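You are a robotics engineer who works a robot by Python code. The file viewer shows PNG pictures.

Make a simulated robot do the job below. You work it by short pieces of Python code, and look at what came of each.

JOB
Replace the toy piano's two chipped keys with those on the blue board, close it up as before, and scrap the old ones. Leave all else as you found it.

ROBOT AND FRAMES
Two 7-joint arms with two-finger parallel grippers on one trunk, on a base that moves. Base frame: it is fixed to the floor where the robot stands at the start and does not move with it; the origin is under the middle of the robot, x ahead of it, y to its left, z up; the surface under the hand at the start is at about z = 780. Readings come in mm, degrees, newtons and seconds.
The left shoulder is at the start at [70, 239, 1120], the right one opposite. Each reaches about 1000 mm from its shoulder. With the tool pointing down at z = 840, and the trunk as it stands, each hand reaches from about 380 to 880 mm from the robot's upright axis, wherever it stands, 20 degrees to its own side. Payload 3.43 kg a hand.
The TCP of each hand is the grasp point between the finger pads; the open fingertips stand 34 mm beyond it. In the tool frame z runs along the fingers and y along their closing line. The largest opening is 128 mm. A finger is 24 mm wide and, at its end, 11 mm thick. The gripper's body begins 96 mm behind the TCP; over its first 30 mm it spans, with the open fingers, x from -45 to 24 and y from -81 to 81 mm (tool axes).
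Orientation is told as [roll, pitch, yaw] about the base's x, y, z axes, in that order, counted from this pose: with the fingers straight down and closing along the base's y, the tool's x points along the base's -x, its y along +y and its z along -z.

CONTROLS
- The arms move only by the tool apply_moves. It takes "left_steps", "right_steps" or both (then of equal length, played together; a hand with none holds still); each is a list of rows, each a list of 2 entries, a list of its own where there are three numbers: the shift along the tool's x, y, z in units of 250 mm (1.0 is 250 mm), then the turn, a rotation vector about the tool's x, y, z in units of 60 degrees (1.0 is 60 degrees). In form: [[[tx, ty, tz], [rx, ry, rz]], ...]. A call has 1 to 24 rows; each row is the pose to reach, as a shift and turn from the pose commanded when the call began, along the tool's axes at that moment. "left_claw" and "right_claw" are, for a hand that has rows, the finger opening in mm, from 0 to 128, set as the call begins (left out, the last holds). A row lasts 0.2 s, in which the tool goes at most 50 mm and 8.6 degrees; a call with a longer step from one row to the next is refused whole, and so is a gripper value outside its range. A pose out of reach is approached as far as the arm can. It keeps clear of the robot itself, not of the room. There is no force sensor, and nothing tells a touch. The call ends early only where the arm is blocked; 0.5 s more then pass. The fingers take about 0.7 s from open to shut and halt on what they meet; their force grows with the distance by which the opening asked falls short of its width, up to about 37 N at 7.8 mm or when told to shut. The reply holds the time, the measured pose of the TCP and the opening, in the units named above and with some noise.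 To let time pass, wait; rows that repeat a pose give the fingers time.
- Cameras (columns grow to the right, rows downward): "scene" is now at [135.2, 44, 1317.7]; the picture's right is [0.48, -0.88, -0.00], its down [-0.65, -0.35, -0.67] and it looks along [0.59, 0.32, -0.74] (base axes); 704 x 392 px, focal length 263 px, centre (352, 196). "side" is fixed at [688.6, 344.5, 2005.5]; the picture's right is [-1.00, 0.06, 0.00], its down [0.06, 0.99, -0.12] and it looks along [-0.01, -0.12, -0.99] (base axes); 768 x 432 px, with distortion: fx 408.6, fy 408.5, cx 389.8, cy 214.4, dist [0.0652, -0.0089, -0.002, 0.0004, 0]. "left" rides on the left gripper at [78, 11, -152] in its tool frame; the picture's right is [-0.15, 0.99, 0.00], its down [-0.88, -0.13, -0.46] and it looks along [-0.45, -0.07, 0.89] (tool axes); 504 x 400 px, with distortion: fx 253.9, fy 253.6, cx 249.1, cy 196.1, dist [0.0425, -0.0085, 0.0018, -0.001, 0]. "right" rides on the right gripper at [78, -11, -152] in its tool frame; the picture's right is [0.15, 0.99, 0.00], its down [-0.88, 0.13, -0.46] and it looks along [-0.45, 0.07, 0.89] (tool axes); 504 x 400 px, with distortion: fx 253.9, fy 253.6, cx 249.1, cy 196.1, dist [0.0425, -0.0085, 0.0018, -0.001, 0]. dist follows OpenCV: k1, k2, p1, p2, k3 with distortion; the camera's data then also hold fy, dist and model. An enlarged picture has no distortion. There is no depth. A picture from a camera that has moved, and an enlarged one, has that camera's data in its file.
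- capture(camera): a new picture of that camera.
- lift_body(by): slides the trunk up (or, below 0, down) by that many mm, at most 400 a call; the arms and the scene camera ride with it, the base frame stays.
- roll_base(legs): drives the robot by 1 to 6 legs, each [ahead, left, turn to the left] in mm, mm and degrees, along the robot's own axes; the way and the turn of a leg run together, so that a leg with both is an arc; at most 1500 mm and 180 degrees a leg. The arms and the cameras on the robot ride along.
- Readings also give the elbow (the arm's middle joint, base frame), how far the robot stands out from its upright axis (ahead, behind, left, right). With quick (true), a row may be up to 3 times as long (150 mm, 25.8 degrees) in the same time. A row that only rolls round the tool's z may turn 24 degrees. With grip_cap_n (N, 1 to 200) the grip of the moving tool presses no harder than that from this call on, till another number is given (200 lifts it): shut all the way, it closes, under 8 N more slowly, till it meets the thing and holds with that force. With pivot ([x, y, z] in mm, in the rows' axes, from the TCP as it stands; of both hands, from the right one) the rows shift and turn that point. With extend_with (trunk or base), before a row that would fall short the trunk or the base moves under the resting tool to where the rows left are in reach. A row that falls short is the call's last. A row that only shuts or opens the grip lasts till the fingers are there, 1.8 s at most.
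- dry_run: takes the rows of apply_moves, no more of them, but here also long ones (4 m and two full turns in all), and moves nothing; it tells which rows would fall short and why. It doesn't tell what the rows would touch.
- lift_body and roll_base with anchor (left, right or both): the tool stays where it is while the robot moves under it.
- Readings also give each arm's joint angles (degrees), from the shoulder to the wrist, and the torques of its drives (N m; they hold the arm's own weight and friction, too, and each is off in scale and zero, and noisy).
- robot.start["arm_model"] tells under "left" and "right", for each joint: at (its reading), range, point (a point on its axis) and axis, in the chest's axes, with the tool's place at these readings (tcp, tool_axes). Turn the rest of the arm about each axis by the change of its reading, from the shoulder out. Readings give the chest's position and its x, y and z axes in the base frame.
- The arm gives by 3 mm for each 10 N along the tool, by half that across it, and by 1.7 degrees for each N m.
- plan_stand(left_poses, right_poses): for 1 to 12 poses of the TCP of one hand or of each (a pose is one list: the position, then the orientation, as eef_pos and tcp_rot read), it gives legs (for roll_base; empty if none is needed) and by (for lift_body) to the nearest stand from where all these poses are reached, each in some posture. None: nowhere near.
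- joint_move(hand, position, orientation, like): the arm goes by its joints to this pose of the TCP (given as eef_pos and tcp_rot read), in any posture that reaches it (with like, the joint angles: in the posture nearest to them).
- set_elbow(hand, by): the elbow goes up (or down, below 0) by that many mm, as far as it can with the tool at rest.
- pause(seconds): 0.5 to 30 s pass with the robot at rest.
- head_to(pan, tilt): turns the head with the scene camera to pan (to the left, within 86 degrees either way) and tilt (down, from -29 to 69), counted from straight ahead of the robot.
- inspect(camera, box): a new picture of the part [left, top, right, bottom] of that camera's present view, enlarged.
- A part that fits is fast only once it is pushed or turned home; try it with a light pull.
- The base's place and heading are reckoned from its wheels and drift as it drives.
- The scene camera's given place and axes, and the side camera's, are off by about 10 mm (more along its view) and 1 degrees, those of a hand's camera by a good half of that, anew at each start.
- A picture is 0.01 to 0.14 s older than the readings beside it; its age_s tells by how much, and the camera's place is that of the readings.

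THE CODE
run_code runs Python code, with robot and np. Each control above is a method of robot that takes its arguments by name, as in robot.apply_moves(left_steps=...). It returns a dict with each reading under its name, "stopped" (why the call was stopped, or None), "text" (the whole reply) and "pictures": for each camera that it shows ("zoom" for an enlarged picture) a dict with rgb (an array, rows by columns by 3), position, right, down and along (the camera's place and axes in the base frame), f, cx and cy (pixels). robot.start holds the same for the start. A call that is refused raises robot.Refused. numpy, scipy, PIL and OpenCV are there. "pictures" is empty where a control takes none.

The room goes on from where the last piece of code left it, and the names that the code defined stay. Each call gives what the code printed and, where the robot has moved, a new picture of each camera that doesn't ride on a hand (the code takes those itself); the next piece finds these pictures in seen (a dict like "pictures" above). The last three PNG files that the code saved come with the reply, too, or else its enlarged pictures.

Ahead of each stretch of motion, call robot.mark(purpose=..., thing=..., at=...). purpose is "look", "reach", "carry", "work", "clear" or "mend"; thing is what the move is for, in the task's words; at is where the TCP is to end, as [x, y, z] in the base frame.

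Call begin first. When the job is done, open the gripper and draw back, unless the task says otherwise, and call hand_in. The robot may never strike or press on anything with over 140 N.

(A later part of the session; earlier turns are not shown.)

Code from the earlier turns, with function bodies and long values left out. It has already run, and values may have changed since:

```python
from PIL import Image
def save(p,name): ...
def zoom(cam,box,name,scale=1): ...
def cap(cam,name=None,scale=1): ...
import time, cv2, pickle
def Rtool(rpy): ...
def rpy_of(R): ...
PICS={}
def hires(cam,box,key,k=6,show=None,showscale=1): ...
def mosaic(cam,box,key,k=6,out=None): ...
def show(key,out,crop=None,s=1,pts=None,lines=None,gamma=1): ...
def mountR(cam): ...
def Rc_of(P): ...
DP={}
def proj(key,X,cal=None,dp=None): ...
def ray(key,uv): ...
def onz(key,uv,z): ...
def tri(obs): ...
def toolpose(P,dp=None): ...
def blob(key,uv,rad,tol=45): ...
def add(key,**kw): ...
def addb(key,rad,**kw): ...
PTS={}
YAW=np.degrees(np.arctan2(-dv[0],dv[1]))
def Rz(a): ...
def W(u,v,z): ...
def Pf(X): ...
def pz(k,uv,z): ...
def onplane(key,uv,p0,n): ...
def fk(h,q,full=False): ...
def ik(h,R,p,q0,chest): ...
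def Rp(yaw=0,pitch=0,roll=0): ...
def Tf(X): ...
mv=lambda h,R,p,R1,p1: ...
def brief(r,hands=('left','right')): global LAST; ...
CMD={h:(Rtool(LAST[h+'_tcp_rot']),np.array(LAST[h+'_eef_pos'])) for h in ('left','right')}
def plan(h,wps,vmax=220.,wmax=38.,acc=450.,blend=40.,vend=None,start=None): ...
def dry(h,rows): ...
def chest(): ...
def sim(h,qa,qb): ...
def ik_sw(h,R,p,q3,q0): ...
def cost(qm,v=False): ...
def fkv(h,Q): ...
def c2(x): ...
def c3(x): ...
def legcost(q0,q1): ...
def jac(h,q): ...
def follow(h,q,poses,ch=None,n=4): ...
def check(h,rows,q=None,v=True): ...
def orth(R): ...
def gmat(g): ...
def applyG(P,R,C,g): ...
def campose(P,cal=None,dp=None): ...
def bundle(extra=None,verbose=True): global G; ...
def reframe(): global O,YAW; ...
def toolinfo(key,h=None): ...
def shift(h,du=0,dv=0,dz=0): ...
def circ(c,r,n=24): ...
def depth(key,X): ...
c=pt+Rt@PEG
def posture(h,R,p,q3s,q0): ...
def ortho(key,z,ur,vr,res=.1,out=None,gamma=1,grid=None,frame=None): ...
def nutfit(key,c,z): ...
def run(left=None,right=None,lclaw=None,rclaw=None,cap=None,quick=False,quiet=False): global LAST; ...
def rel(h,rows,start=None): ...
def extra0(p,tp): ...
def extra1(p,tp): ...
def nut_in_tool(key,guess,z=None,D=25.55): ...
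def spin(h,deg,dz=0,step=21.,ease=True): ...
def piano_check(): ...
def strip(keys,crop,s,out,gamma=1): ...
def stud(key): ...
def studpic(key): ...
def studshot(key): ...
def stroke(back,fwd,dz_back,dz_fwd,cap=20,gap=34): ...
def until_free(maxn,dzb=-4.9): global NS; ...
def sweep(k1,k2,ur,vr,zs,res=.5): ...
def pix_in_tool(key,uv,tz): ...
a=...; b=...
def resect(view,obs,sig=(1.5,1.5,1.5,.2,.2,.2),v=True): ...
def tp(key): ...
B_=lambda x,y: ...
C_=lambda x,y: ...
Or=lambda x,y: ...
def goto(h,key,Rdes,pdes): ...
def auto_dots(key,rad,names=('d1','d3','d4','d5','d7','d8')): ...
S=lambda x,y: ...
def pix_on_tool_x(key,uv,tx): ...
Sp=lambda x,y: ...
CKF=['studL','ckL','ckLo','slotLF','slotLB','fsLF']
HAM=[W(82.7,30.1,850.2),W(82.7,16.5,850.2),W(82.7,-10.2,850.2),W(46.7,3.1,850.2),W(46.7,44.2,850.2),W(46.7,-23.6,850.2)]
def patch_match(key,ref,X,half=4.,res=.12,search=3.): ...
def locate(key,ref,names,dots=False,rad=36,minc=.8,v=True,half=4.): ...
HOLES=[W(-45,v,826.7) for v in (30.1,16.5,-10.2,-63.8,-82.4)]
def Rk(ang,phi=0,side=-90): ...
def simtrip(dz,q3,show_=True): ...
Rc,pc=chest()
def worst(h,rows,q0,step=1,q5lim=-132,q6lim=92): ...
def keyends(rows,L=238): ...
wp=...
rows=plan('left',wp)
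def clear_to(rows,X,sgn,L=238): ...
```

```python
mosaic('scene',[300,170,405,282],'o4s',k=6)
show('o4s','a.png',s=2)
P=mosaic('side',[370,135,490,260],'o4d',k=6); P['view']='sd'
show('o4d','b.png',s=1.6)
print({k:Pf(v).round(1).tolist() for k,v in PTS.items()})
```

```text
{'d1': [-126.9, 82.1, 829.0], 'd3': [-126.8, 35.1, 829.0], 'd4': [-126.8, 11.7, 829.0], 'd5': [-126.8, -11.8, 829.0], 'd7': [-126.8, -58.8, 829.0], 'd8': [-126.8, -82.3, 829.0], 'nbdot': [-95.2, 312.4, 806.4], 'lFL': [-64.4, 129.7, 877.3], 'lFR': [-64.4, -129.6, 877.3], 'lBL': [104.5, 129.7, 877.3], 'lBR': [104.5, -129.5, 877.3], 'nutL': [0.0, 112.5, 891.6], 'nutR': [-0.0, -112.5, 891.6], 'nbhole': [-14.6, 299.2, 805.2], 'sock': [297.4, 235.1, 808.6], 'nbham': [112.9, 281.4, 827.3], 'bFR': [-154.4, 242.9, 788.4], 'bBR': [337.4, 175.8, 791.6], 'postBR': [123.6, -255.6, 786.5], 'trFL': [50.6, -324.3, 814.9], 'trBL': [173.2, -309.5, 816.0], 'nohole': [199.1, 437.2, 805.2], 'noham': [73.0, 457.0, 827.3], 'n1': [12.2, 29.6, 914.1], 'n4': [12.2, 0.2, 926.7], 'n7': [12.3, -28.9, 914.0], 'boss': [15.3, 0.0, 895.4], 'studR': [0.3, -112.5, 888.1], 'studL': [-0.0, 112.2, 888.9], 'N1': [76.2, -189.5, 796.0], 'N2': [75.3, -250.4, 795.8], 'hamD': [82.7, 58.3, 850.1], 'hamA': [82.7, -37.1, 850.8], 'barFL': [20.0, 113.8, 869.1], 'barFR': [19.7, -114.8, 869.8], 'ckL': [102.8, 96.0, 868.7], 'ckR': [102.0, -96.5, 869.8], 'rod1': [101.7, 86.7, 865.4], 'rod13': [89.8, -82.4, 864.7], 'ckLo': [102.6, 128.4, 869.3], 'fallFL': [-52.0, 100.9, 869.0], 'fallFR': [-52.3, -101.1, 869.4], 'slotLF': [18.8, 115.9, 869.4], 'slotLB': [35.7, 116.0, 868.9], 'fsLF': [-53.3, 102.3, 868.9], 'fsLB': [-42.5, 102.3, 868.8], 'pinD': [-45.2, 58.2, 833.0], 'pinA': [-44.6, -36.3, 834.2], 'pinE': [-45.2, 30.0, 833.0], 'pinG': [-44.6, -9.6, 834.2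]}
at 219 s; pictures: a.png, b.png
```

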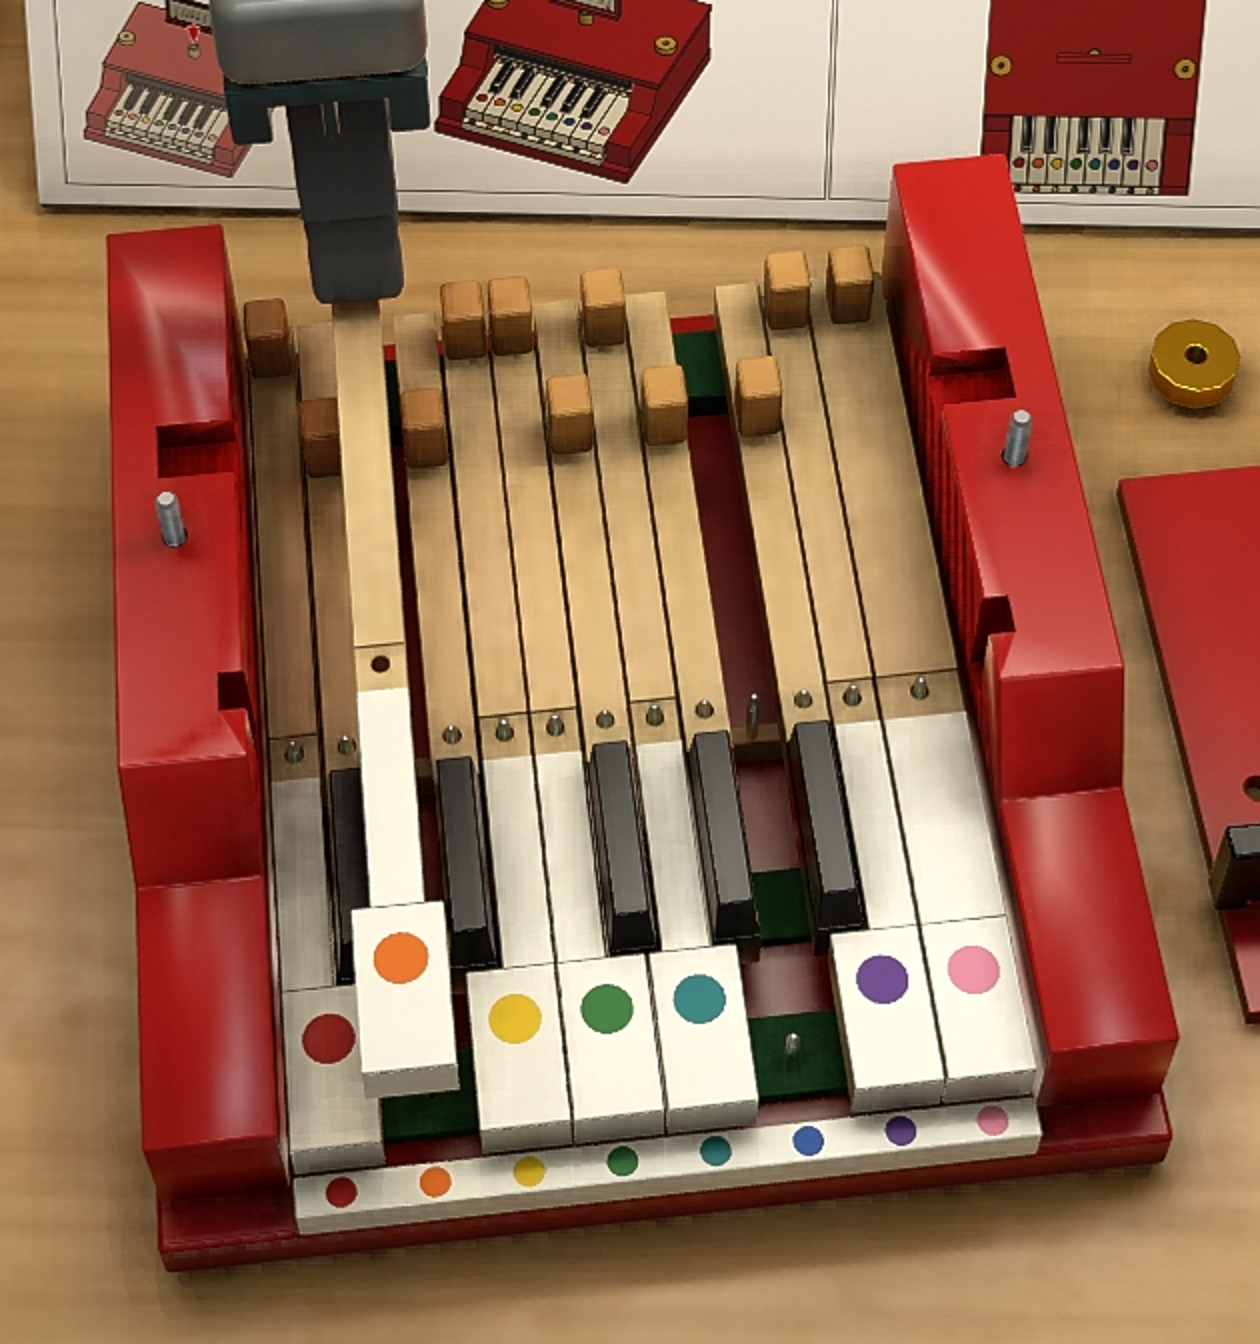

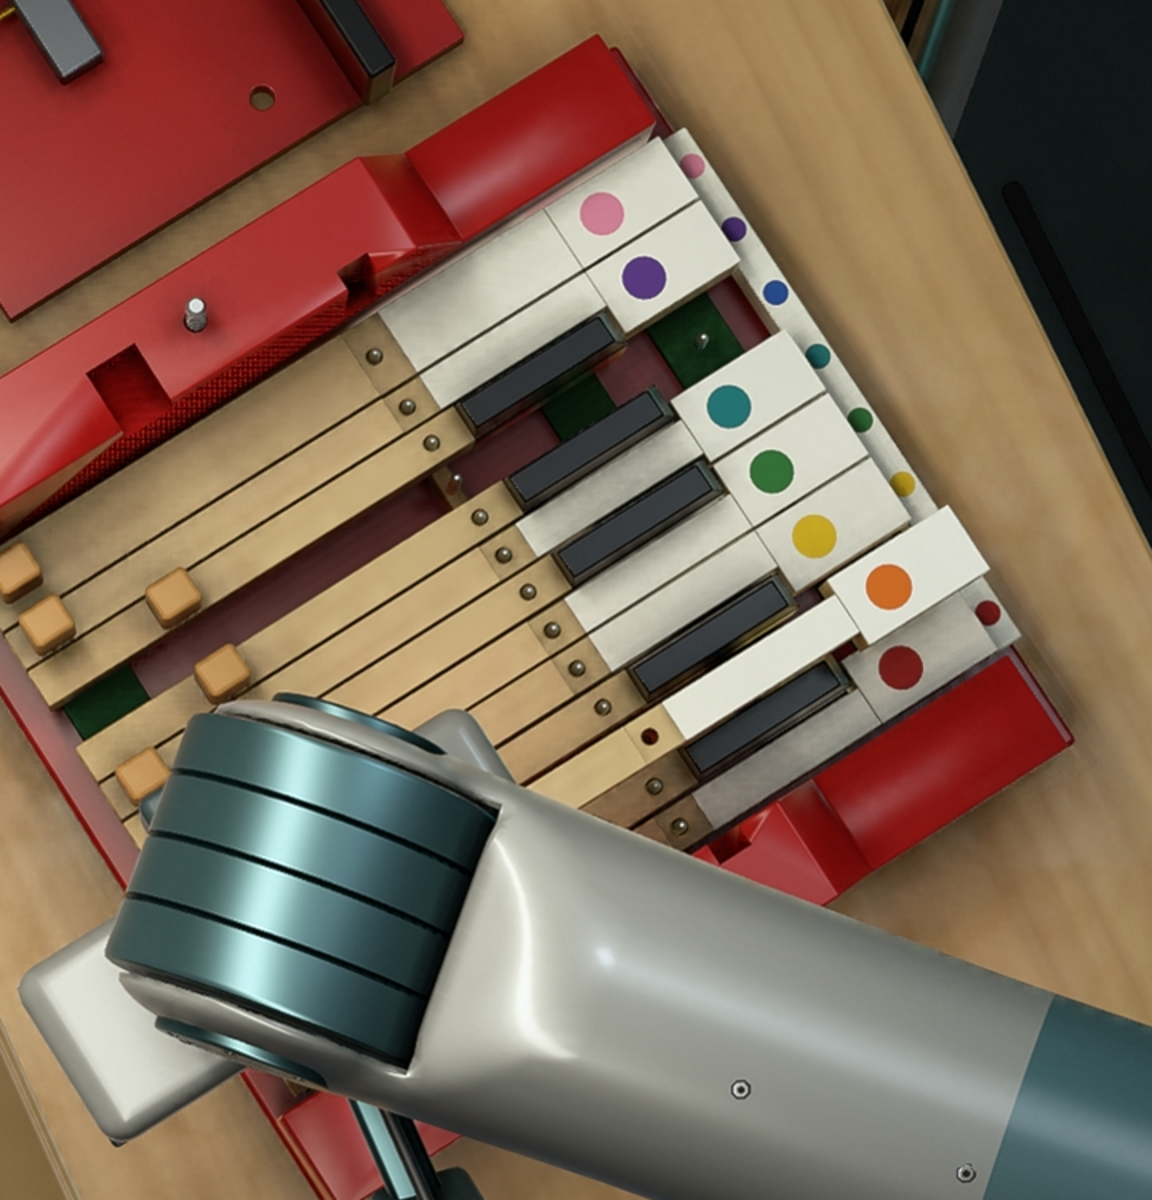

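```python
def cblob(key,uv,rad,tol=45):
    """centre of the blob at uv by an ellipse fit, with fill ratio"""
    a=PICS[key]['rgb'].astype(np.float32); u,v=int(round(uv[0])),int(round(uv[1]))
    x0,y0=max(u-rad,0),max(v-rad,0); sub=cv2.resize(a[y0:v+rad+1,x0:u+rad+1],None,fx=4,fy=4,interpolation=cv2.INTER_CUBIC)
    c=np.median(a[v-1:v+2,u-1:u+2].reshape(-1,3),0)
    m=(np.linalg.norm(sub-c,axis=2)<tol).astype(np.uint8)
    n,lab=cv2.connectedComponents(m); m=(lab==lab[(v-y0)*4+2,(u-x0)*4+2]).astype(np.uint8)
    cs,_=cv2.findContours(m,cv2.RETR_EXTERNAL,cv2.CHAIN_APPROX_NONE); c_=max(cs,key=len)
    (ex,ey),(A,B),ang=cv2.fitEllipse(c_); pts=c_[:,0].astype(float)-[ex,ey]; t=np.radians(ang)
    q=pts@np.array([[np.cos(t),-np.sin(t)],[np.sin(t),np.cos(t)]]); err=np.abs(np.hypot(q[:,0]/(A/2),q[:,1]/(B/2))-1)
    return np.array([(ex+.5)/4-.5+x0,(ey+.5)/4-.5+y0]),round(A/4,1),round(B/4,1),round(err.max(),3)
def dotobs(key,names,rad=36,v=False):
    o=[]; H,Wd=PICS[key]['rgb'].shape[:2]
    for n in names:
        q=proj(key,PTS[n])
        if not(12<q[0]<Wd-12 and 12<q[1]<H-12): continue
        try: c,A,B,e=cblob(key,q,rad,tol=60)
        except Exception as ex: continue
        if v: print(key,n,(c-q).round(1),A,B,e)
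        if e<0.07 and np.linalg.norm(c-q)<14: o.append((key,PTS[n],c))
    return o
DN=['d1','d3','d4','d5','d7','d8']
for k in ['o4s','o4d','o4']: o=dotobs(k,DN,v=True)
show('o4s','a.png',s=2,pts=[proj('o4s',PTS[n]) for n in DN+['studL','studR','ckL','ckLo','ckR','slotLF','slotLB','fsLF','fsLB']])
show('o4','b.png',pts=[proj('o4',PTS[n]) for n in DN+['studL','ckL','ckLo','slotLF','slotLB','fsLF','fsLB','pinD','pinE','pinG','pinA']])
print(Pf(HAM).round(1) if not isinstance(HAM[0],str) else HAM); print(Pf(np.array(HOLES)).round(1)); print(CKF)
```

```text
o4s d1 [-0.8 -0.1] 24.1 26.4 0.027
o4s d3 [-0.6 -0. ] 24.1 25.6 0.03
o4s d4 [-0.6 -0.1] 24.0 25.5 0.039
o4s d5 [-0.4  0. ] 24.0 25.5 0.031
o4s d7 [-0.4  0. ] 23.6 25.8 0.033
o4s d8 [-0.2  0. ] 23.9 26.6 0.031
o4d d1 [ 0.5 -0.1] 26.5 27.2 0.024
o4d d3 [ 0.4 -0.4] 26.2 26.9 0.017
o4d d4 [ 0.4 -0.3] 26.1 26.7 0.02
o4d d5 [ 0.3 -0.3] 26.0 26.7 0.017
o4d d7 [ 0.3 -0.3] 26.0 26.6 0.018
o4d d8 [ 0.2 -0.3] 27.0 27.8 0.017
o4 d1 [1.  0.8] 31.9 48.0 0.018
o4 d3 [3.8 5.6] 21.6 38.7 0.204
o4 d4 [0.8 1. ] 26.5 39.7 0.022
o4 d5 [0.9 1.1] 24.8 37.6 0.024
o4 d7 [0.8 1.3] 22.2 34.4 0.029
o4 d8 [3.3 3.3] 36.4 91.8 0.284
[[ 82.7  30.1 850.2]
 [ 82.7  16.5 850.2]
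 [ 82.7 -10.2 850.2]
 [ 46.7   3.1 850.2]
 [ 46.7  44.2 850.2]
 [ 46.7 -23.6 850.2]]
[[-45.   30.1 826.7]
 [-45.   16.5 826.7]
 [-45.  -10.2 826.7]
 [-45.  -63.8 826.7]
 [-45.  -82.4 826.7]]
['studL', 'ckL', 'ckLo', 'slotLF', 'slotLB', 'fsLF']
at 219 s; pictures: a.png, b.png
```

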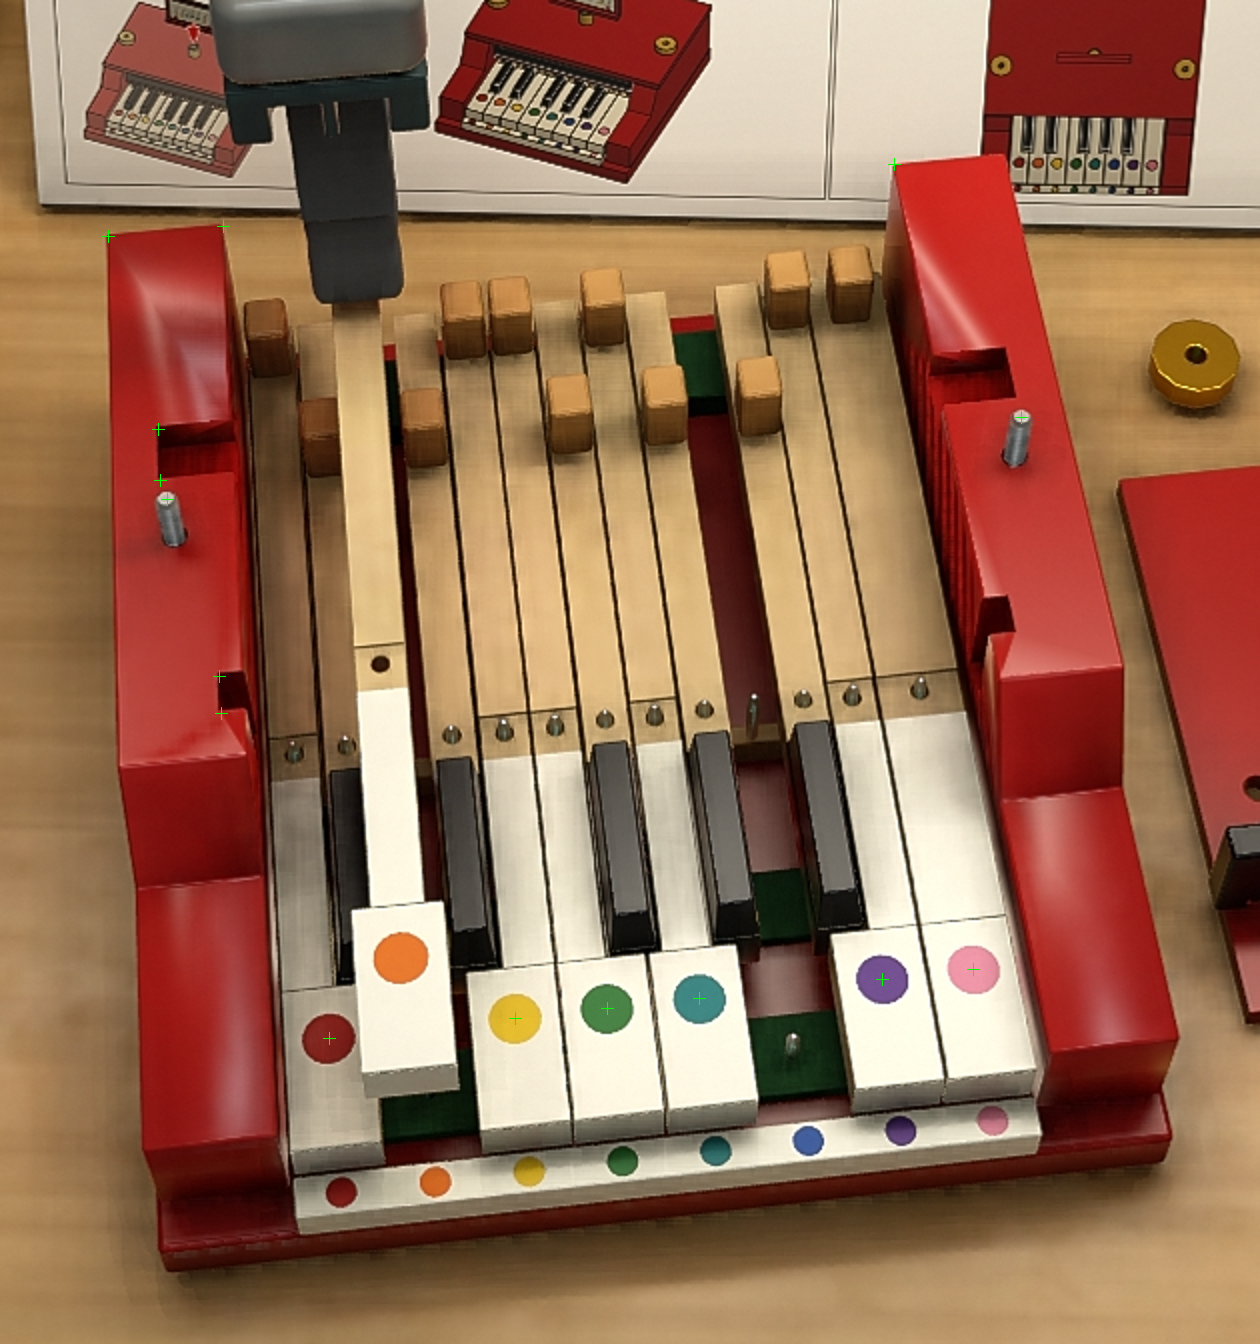

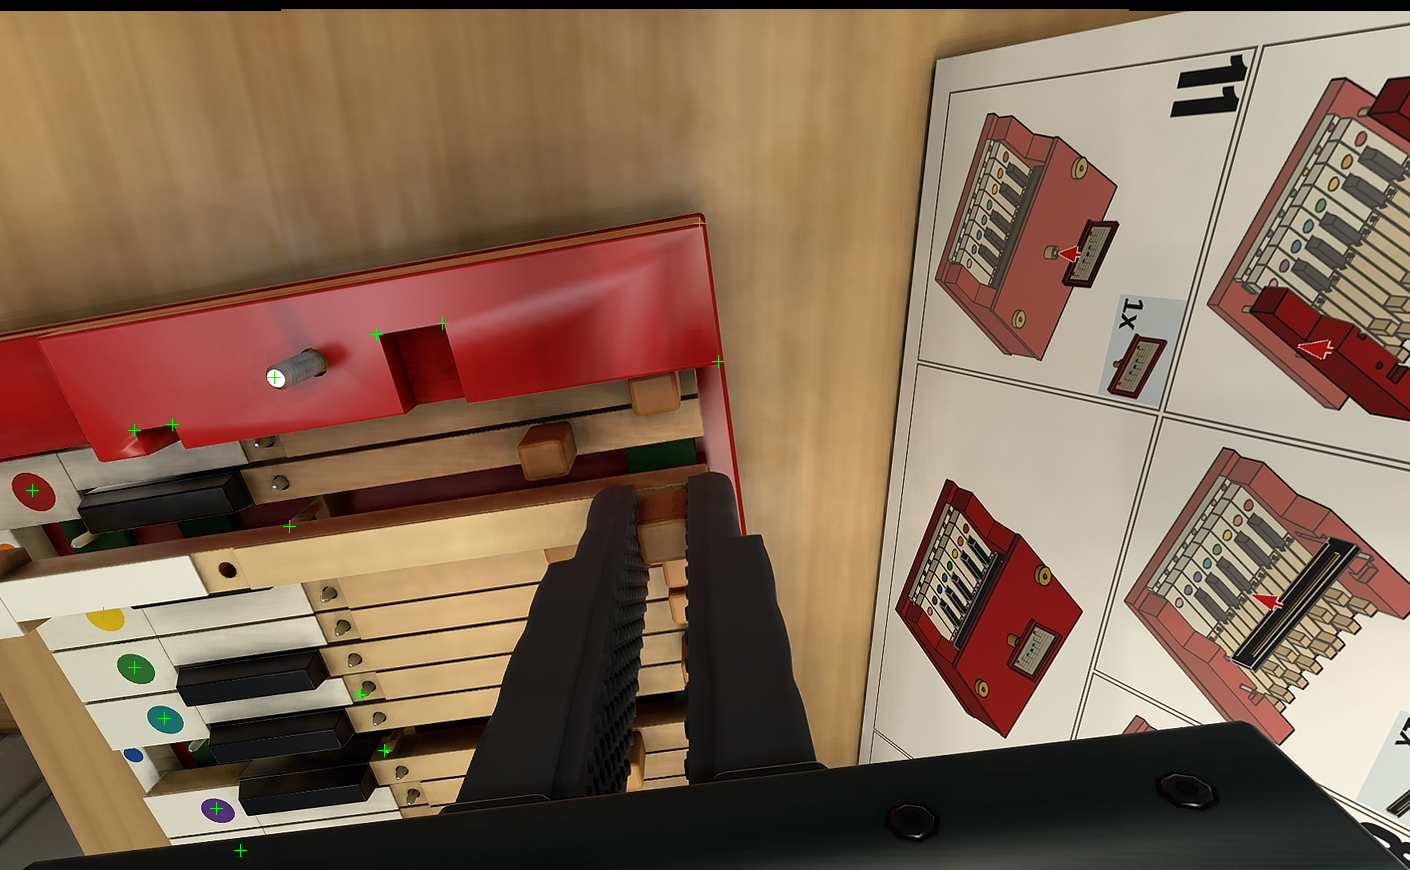

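```python
def keymeas(tag,v0,dz,holepx=(227.3,570.3),dv=0,save=True):
    ks,kd,kh=tag+'s',tag+'d',tag
    PICS[kd]['view']=kd; DP[kd]=DP['sd'].copy(); DP[ks]=np.zeros(6); DP[kh]=np.zeros(6)
    os_=dotobs(ks,DN)
    for n in ('studL','studR','ckLo','ckR'):
        if ks!='o4s':
            q,c=patch_match(ks,'o4s',PTS[n],half=5.)
            if c>.85: os_.append((ks,PTS[n],q))
    if ks=='o4s': os_+=[(ks,PTS['studL'],np.array([82.9,248.5])),(ks,PTS['studR'],np.array([510.2,207.6]))]
    resect(ks,os_,v=False)
    od=dotobs(kd,DN); sh=np.mean([o[2]-proj(kd,o[1]) for o in od],0)
    oh=dotobs(kh,DN); c,A,B,e=cblob(kh,proj(kh,PTS['studL']),16,tol=90)
    if e<.12: oh.append((kh,PTS['studL'],c))
    if kh!='o4':
        for n in ('ckL','ckLo','slotLB'):
            try:
                q,c=patch_match(kh,'o4',PTS[n],half=4.)
                if c>.85: oh.append((kh,PTS[n],q))
            except Exception: pass
    resect(kh,oh,v=True); Rt,pt=tp(kh)
    Xd=W(-126.8,v0+dv,829+dz); Xh=W(-45,v0+dv,826.8+dz); ob=[]
    for k in (ks,kd):
        c,A,B,e=cblob(k,proj(k,Xd),36,tol=60); ob.append((k,c-(sh if k==kd else 0)))
        if e>.07: print('dot poor in',k,e)
    D=tri(ob); print('dot',Pf(D).round(2),'res',[(proj(k,D)-c).round(1).tolist() for k,c in ob])
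    def dark(k,q,r=9):
        a=cv2.GaussianBlur(PICS[k]['rgb'].astype(np.float32).sum(2),(0,0),2); u,v=int(q[0]),int(q[1]); s=a[v-r:v+r+1,u-r:u+r+1]; j,i=np.unravel_index(s.argmin(),s.shape); return (u-r+i,v-r+j)
    ob=[]
    for k in (ks,kd,kh):
        q=holepx if k==kh else dark(k,proj(k,Xh))
        c,A,B,e=cblob(k,q,16,tol=95); print('   hole',k,c.round(1),A,B,e)
        if e<.2: ob.append((k,c-(sh if k==kd else 0)))
    Hh=tri(ob); print('hole',Pf(Hh).round(2),'res',[(proj(k,Hh)-c).round(1).tolist() for k,c in ob])
    print('hole in tool',((Hh-pt)@Rt).round(2),'dot in tool',((D-pt)@Rt).round(2))
    return D,Hh,Rt,pt
D,Hh,Rt,pt=keymeas('o4',58.3,45)
z0=Pf(Hh)[2]
a=ortho('o4s',z0+.5,(-160,100),(40,78),res=.2,grid=10); b=ortho('o4',z0+.5,(-160,100),(40,78),res=.2,grid=10); c=ortho('o4s',827.3,(-160,100),(40,78),res=.2,grid=10)
Image.fromarray(np.hstack([a,b,c])).save('a.png')
```

```text
Traceback (most recent call last):
  File "code108", line 36, in <module>
    D,Hh,Rt,pt=keymeas('o4',58.3,45)
               ~~~~~~~^^^^^^^^^^^^^^
  File "code108", line 3, in keymeas
    PICS[kd]['view']=kd; DP[kd]=DP['sd'].copy(); DP[ks]=np.zeros(6); DP[kh]=np.zeros(6)
                                ~~^^^^^^
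KeyError: 'sd'
at 219 s; pictures: none, as the robot has not moved
```

```python
DP.setdefault('sd',np.zeros(6))
D,Hh,Rt,pt=keymeas('o4',58.3,45)
z0=Pf(Hh)[2]
a=ortho('o4s',z0+.5,(-160,100),(40,78),res=.2,grid=10); b=ortho('o4',z0+.5,(-160,100),(40,78),res=.2,grid=10); c=ortho('o4s',827.3,(-160,100),(40,78),res=.2,grid=10)
Image.fromarray(np.hstack([a,b,c])).save('a.png')
```

```text
resect o4 [-0.46  0.04  0.33  0.06 -0.02  0.02] res [[-0.1, 0.0], [0.1, 0.0], [-0.0, -0.1], [0.0, -0.2], [-0.0, 0.1]]
tool [ 82.7   57.96 910.86] [  0.06  -0.1  -90.22] cmd [ 84.   59.5 910. ]
dot [-126.98   61.32  872.84] res [[-0.0, 0.0], [-0.0, -0.0]]
   hole o4s [189.8 331.6] 8.0 9.1 0.06
   hole o4d [405.6 460. ] 10.0 10.2 0.043
   hole o4 [227.1 569.7] 13.7 18.7 0.044
hole [-44.98  60.83 871.22] res [[0.1, -0.0], [-0.1, -0.0], [-0.2, -0.2]]
hole in tool [   2.43 -127.72   39.5 ] dot in tool [   2.6  -209.73   37.8 ]
at 219 s; pictures: a.png
```

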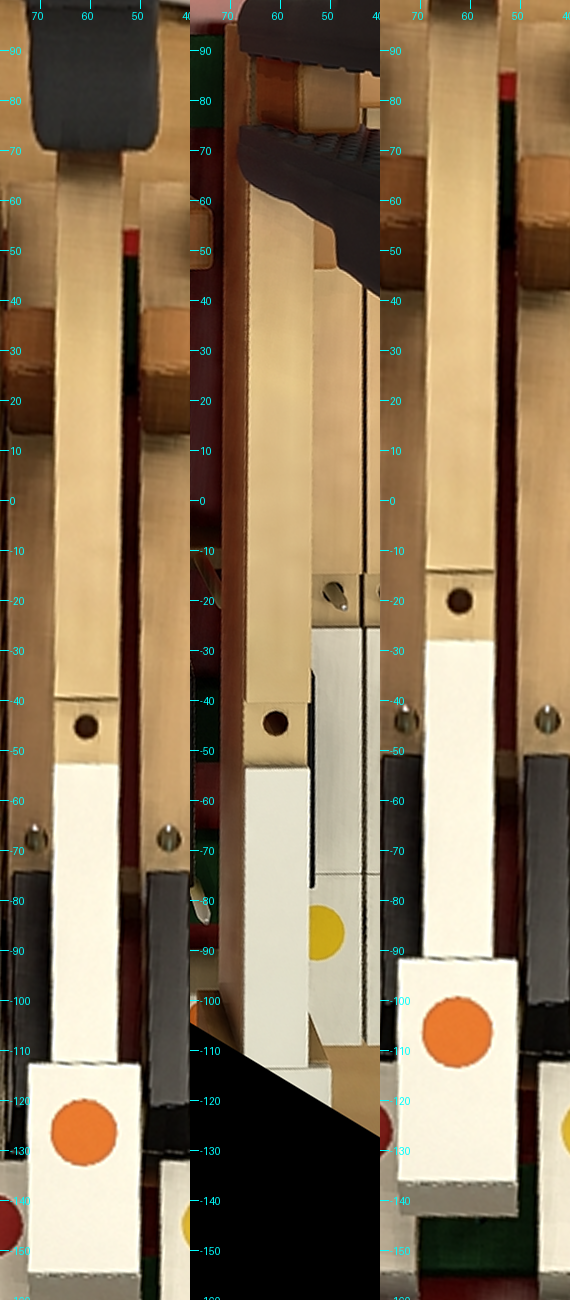

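```python
def keygoal(D,Hh,v0,dz,vd=None,h='left',gain=1.):
    """commanded pose that brings the measured hole and dot over their seat, dz above it"""
    d,hh=Pf(D),Pf(Hh); vd=v0 if vd is None else vd
    ang=np.degrees(np.arctan2(d[1]-hh[1]-(vd-v0),hh[0]-d[0]))*gain   # + means: turn counter-clockwise
    R,p=CMD[h]; Q=Rz(ang); tgt=W(-45.0,v0,826.8+dz)
    print('turn',round(ang,2),'shift',(Pf(tgt)-hh).round(2))
    return Q@R, tgt+Q@(p-Hh)
Rg,pg=keygoal(D,Hh,58.5,27,58.6)
rows=plan('left',[(Rg,pg+[0,0,15],2),(Rg,pg)],vmax=30)
r=run(left=rows)
def shots(tag):
    mosaic('left',[20,0,490,290],tag,k=3); mosaic('scene',[300,170,405,282],tag+'s',k=6); mosaic('side',[370,135,490,260],tag+'d',k=6)
shots('o5'); D,Hh,Rt,pt=keymeas('o5',58.5,27)
show('o5','a.png',crop=(0,330,800,760),s=1.8)
```

```text
turn 0.27 shift [ -0.02  -2.33 -17.42]
t 220.4 stopped None base [66.0, -36.5, 20.5] chest [74.9, -36.3, 1394.4] out [777.0, 299.0, 390.0, 520.0]
  left uvz [ 80.8  57.8 894.2] rpy [  0.2   0.  -89.7] gap 12.6 q [  48.   12.  -54.   72. -137.   95.  142.] elbow(bench) [-194.  285. 1126.]
   read-cmd [-3.2  0.   1.6] [ 0.   -0.2   0.07] tq [23.68, 0.43, 4.03, 6.36, -0.45, -0.07, 0.18]
resect o5 [-0.71 -0.68 -0.37  0.04 -0.11  0.03] res [[0.0, -0.0], [-0.0, -0.0], [-0.2, -0.1], [0.1, -0.1], [0.7, -0.4], [-0.4, 0.3], [-0.2, 0.1]]
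tool [ 82.14  57.81 895.16] [  0.09   0.03 -89.73] cmd [ 83.98  57.79 892.58]
dot [-127.72   59.39  856.71] res [[0.0, -0.0], [0.0, 0.0]]
   hole o5s [194.3 347.8] 7.9 9.0 0.052
   hole o5d [401.4 460.9] 9.8 9.9 0.044
   hole o5 [227.2 569.7] 13.8 18.7 0.041
hole [-45.71  59.59 855.18] res [[0.1, -0.1], [-0.1, -0.0], [-0.2, -0.3]]
hole in tool [   2.36 -127.91   39.78] dot in tool [   2.55 -209.91   38.12]
at 220 s; pictures: scene, side, a.png
```

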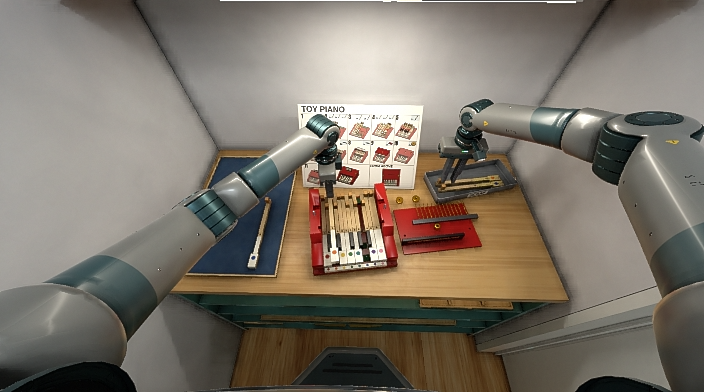

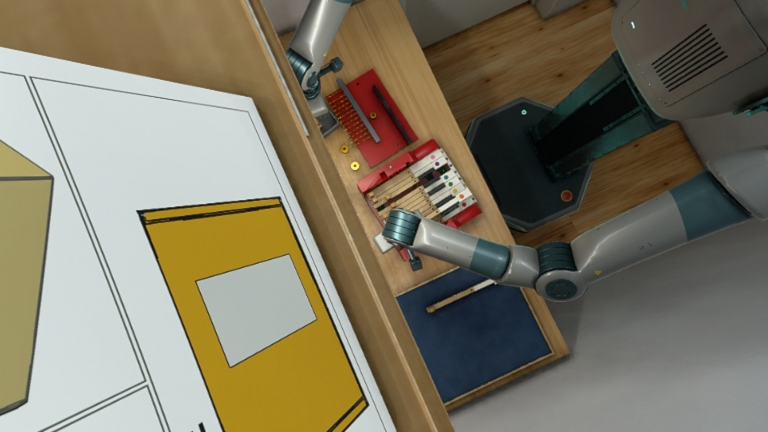

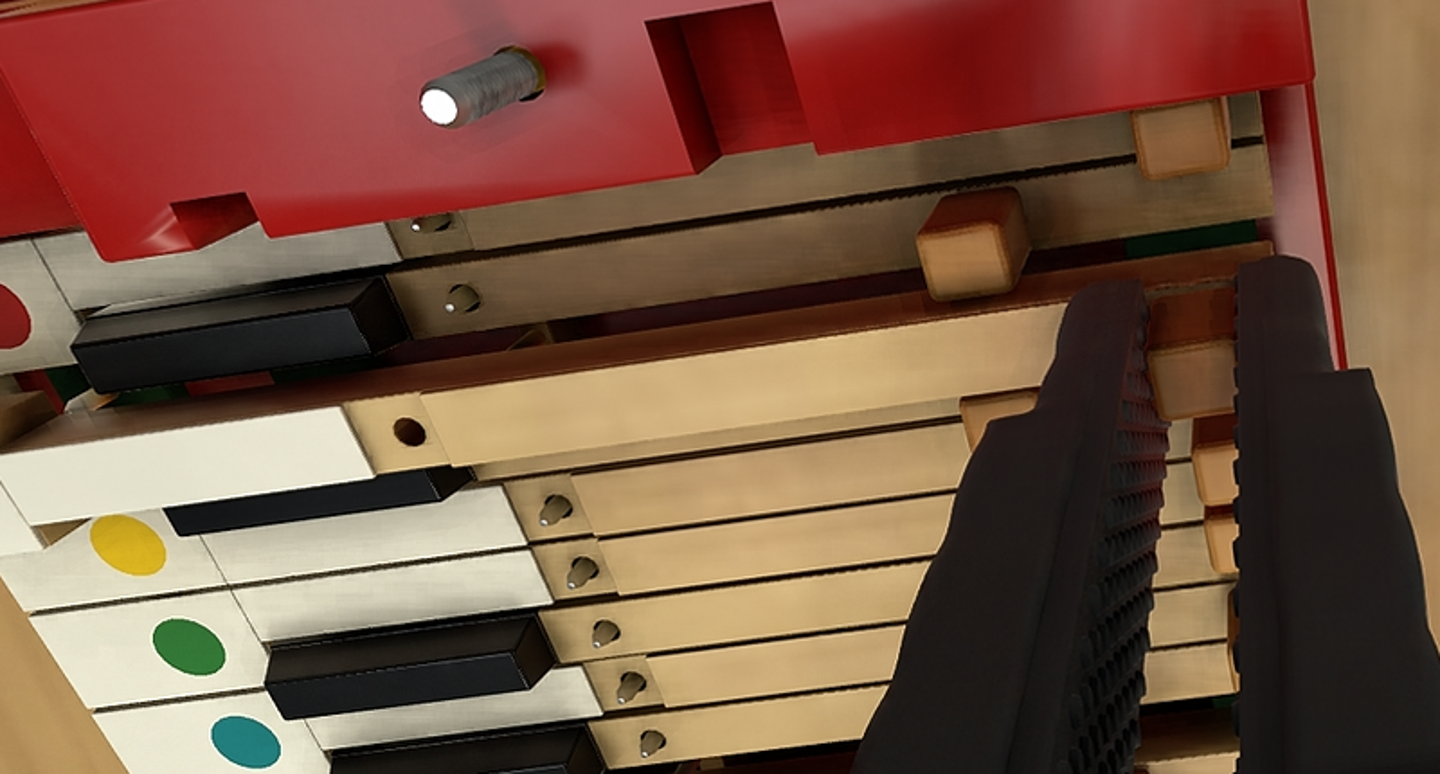

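```python
Rg,pg=keygoal(D,Hh,58.45,20.5,58.6,gain=.7)
rows=plan('left',[(Rg,pg+[0,0,6],1),(Rg,pg)],vmax=20)
r=run(left=rows)
shots('o6'); D,Hh,Rt,pt=keymeas('o6',58.5,20.5)
show('o6s','a.png',crop=(100,120,330,600),s=2.5)
```

```text
turn -0.17 shift [ 0.71 -1.14 -7.88]
t 221.3 stopped None base [66.0, -36.5, 20.5] chest [74.9, -36.3, 1394.5] out [777.0, 299.0, 386.0, 520.0]
  left uvz [ 83.   55.3 884.9] rpy [  0.1   0.1 -89.7] gap 12.6 q [  48.   12.  -55.   70. -137.   94.  141.] elbow(bench) [-193.  283. 1121.]
   read-cmd [-1.7 -1.   0.2] [ 0.1  -0.1   0.24] tq [23.98, 0.11, 4.48, 5.37, -0.33, -0.17, 0.13]
resect o6 [ 0.52 -0.47 -1.07  0.07 -0.09 -0.07] res [[-0.1, -0.1], [-0.3, -0.2], [0.0, 0.5], [0.3, -2.3], [0.0, 0.7]]
tool [ 83.14  55.62 886.32] [ -0.     0.02 -89.65] cmd [ 84.69  56.26 884.7 ]
dot [-126.74   57.02  848.35] res [[0.0, -0.0], [0.0, 0.0]]
   hole o6s [199.7 353.3] 7.8 8.9 0.067
   hole o6d [394.9 459.8] 9.3 9.6 0.046
   hole o6 [227.2 569.7] 13.7 18.7 0.037
hole [-44.71  57.25 846.7 ] res [[0.1, 0.0], [-0.2, 0.0], [-0.3, -0.2]]
hole in tool [   2.39 -127.84   39.62] dot in tool [   2.66 -209.87   37.97]
at 221 s; pictures: scene, side, a.png
```

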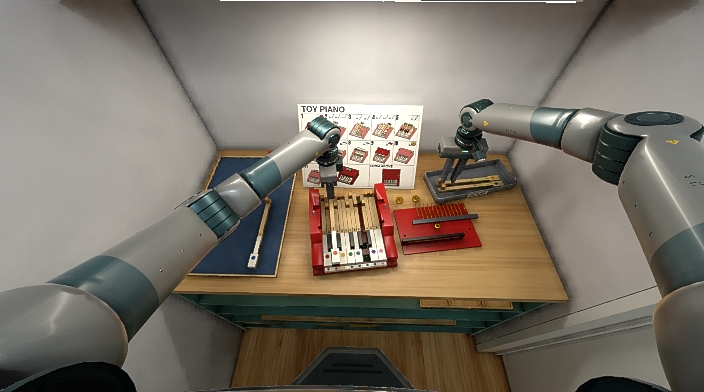

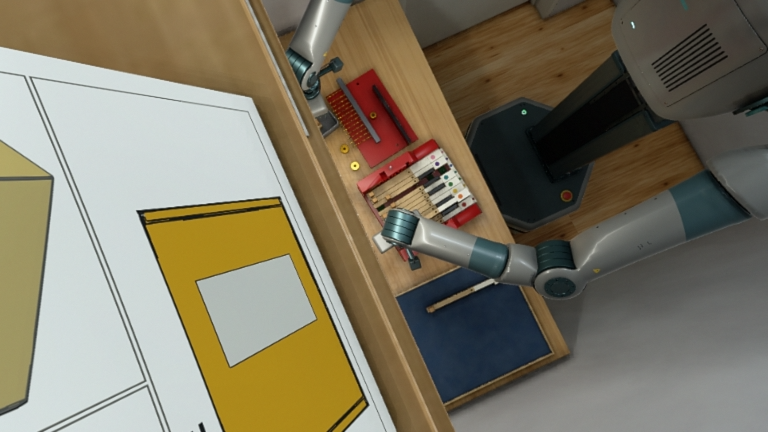

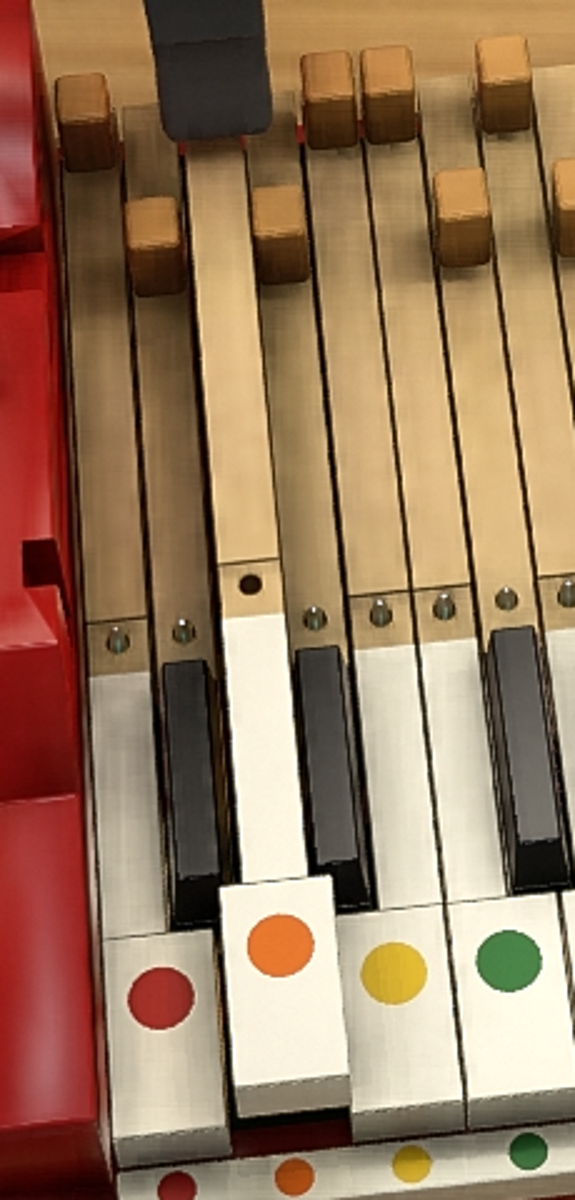

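```python
Rg,pg=keygoal(D,Hh,58.65,19.0,58.8,gain=.8)
pg=pg+Rz(YAW)@[0.2,0,0]
r=run(left=[(Rg,pg+[0,0,.5]),(Rg,pg)])
shots('o7'); D,Hh,Rt,pt=keymeas('o7',58.5,19)
show('o7s','a.png',crop=(100,120,330,600),s=2.5)
```

```text
turn -0.21 shift [-0.29  1.4  -0.9 ]
t 221.8 stopped None base [66.0, -36.5, 20.5] chest [74.9, -36.3, 1394.4] out [777.0, 299.0, 387.0, 520.0]
  left uvz [ 81.8  56.1 884.1] rpy [  0.2   0.  -90.3] gap 12.6 q [  48.   12.  -55.   70. -137.   94.  141.] elbow(bench) [-194.  280. 1124.]
   read-cmd [-2.8 -1.1  0.3] [-0.   -0.2  -0.15] tq [24.6, -0.41, 4.1, 5.76, -0.16, -0.18, 0.02]
resect o7 [ 0.12 -0.09 -1.14  0.03 -0.07 -0.15] res [[-0.0, -0.0], [-0.1, -0.0], [-0.2, -0.1], [0.0, 0.3], [0.1, -1.9], [0.1, -0.0], [-0.1, 0.8]]
tool [ 82.51  56.57 885.27] [  0.05   0.07 -90.12] cmd [ 84.59  57.19 883.8 ]
dot [-127.3    59.5   847.07] res [[0.1, -0.0], [0.0, 0.1]]
   hole o7s [196.2 355.8] 7.9 8.9 0.064
   hole o7d [397.8 462.8] 9.7 9.8 0.041
   hole o7 [227.2 569.7] 13.8 18.8 0.039
hole [-45.29  59.16 845.46] res [[0.0, 0.0], [-0.0, 0.1], [-0.1, 0.0]]
hole in tool [   2.28 -127.85   39.69] dot in tool [   2.44 -209.85   38.01]
at 222 s; pictures: scene, side, a.png
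```

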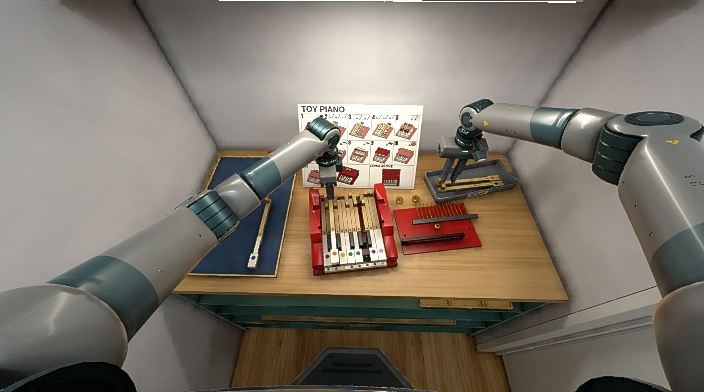

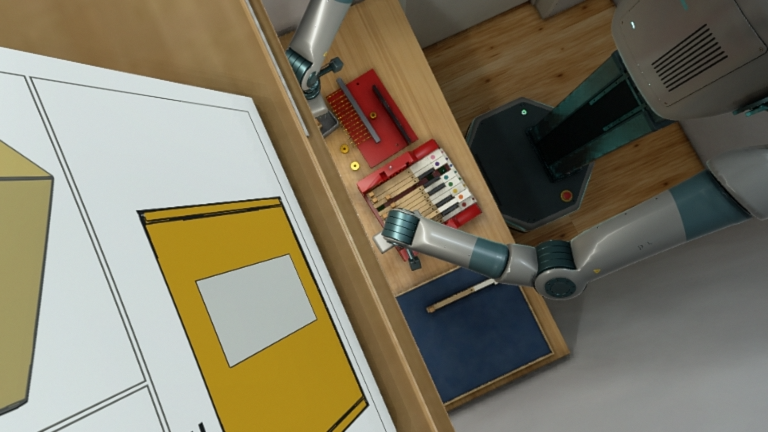

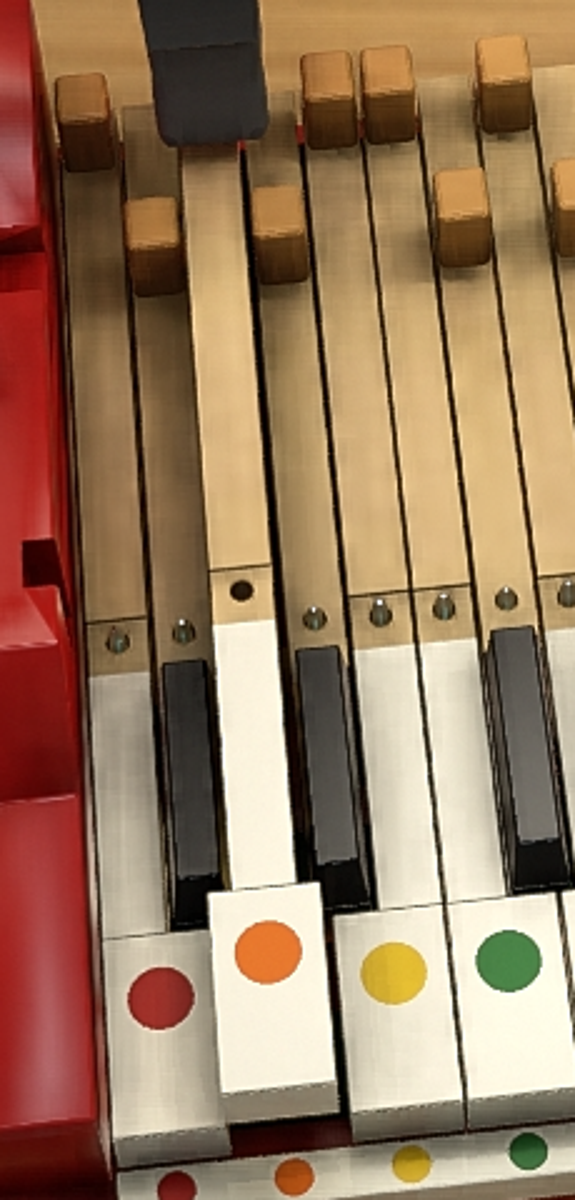

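```python
Rg,pg=keygoal(D,Hh,58.65,12.5,58.8,gain=1.)
pg=pg-Rz(YAW)@[0.1,0,0]
r=run(left=[(Rg,pg+[0,0,5.5]),(Rg,pg+[0,0,4]),(Rg,pg+[0,0,2]),(Rg,pg)])
shots('o8'); D,Hh,Rt,pt=keymeas('o8',58.5,12.5)
print([(k,(o[2]-proj(k,o[1])).round(1).tolist()) for k in ('o8s',) for o in dotobs(k,DN)])
show('o8s','a.png',crop=(100,120,330,600),s=2.5)
```

```text
turn 0.13 shift [ 0.29 -0.51 -6.16]
t 222.9 stopped None base [66.0, -36.5, 20.5] chest [75.0, -36.4, 1394.4] out [777.0, 299.0, 386.0, 520.0]
  left uvz [ 82.7  57.2 877. ] rpy [  0.    0.  -90.1] gap 12.6 q [  47.   12.  -55.   69. -137.   93.  140.] elbow(bench) [-196.  281. 1123.]
   read-cmd [-2.1  0.3 -0.6] [ 0.    0.   -0.08] tq [23.78, -0.25, 3.26, 6.56, -0.42, 0.02, -0.06]
resect o8 [-0.81 -1.19  0.06  0.08 -0.15 -0.08] res [[-0.1, -0.1], [-0.1, -0.1], [-0.2, -0.0], [0.2, 0.4], [-0.1, -2.0], [0.1, 0.2], [-0.1, 0.3]]
tool [ 83.07  56.93 878.61] [ -0.17   0.02 -89.96] cmd [ 84.79  56.97 877.63]
dot [-126.79   59.39  841.25] res [[0.0, -0.0], [0.0, 0.0]]
   hole o8s [196.7 360.5] 7.8 8.8 0.081
   hole o8d [395.6 465.1] 9.9 10.1 0.041
   hole o8 [227.2 569.7] 13.7 18.7 0.042
hole [-44.8   59.25 839.44] res [[0.0, -0.0], [-0.1, -0.0], [-0.2, -0.2]]
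hole in tool [   2.39 -127.74   39.55] dot in tool [   2.59 -209.74   37.98]
[('o8s', [-0.2, -0.0]), ('o8s', [0.2, 0.1]), ('o8s', [-0.0, 0.1]), ('o8s', [-0.0, 0.1]), ('o8s', [0.1, 0.1]), ('o8s', [0.1, 0.1])]
at 223 s; pictures: scene, side, a.png
```

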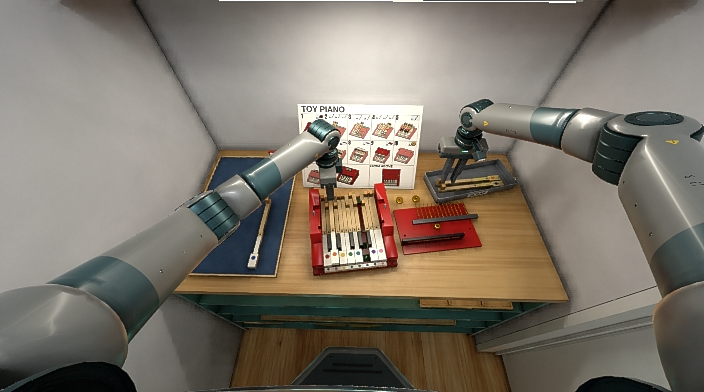

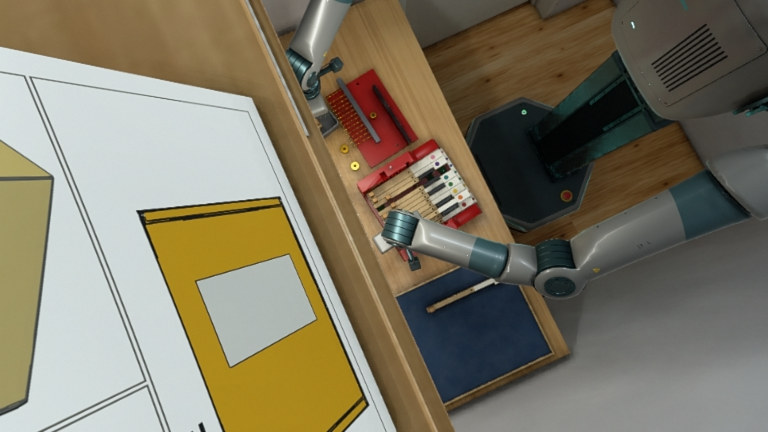

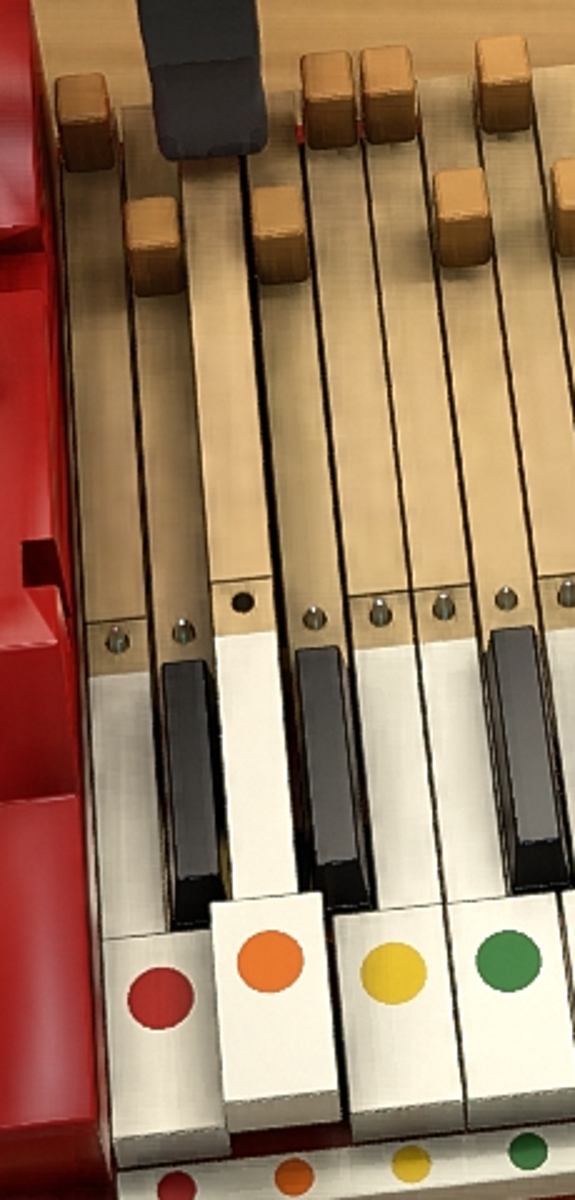

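```python
pg=shift('left',-0.1,-0.5,-13.0)
r=run(left=plan('left',[(CMD['left'][0],pg)],vmax=14))
shots('o9')
try: D,Hh,Rt,pt=keymeas('o9',58.5,0)
except Exception as e: print(e)
show('o9s','a.png',crop=(100,120,330,600),s=2.5); show('o9','b.png',crop=(0,330,800,760),s=1.8)
```

```text
t 224.4 stopped None base [66.0, -36.5, 20.5] chest [74.6, -36.4, 1394.5] out [777.0, 299.0, 382.0, 520.0]
  left uvz [ 82.2  54.1 865.9] rpy [ -0.1   0.1 -90.2] gap 12.6 q [  47.   11.  -55.   68. -138.   92.  140.] elbow(bench) [-198.  276. 1122.]
   read-cmd [-2.5 -2.4  1.3] [ 0.1   0.1  -0.18] tq [24.18, -0.97, 3.27, 4.75, -0.25, -0.13, 0.14]
resect o9 [-0.13 -0.78 -0.26  0.03 -0.1  -0.17] res [[-0.0, -0.0], [-0.2, -0.0], [-0.2, 0.4], [-0.6, -9.8], [0.4, 0.0], [0.5, 0.6]]
tool [ 82.73  56.21 866.41] [ -0.15   0.07 -90.08] cmd [ 84.69  56.47 864.63]
dot [-127.07   59.07  829.02] res [[0.0, -0.0], [0.0, 0.0]]
   hole o9s [198.5 375.2] 28.0 46.8 0.958
   hole o9d [392.6 466.8] 11.1 11.6 0.066
   hole o9 [225.3 570.9] 21.0 25.2 0.355
hole [ 102.35   90.59 1769.74] res [[-0.0, 0.0]]
hole in tool [  35.49   17.23 -903.33] dot in tool [   2.52 -209.71   37.94]
at 224 s; pictures: scene, side, a.png, b.png
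```

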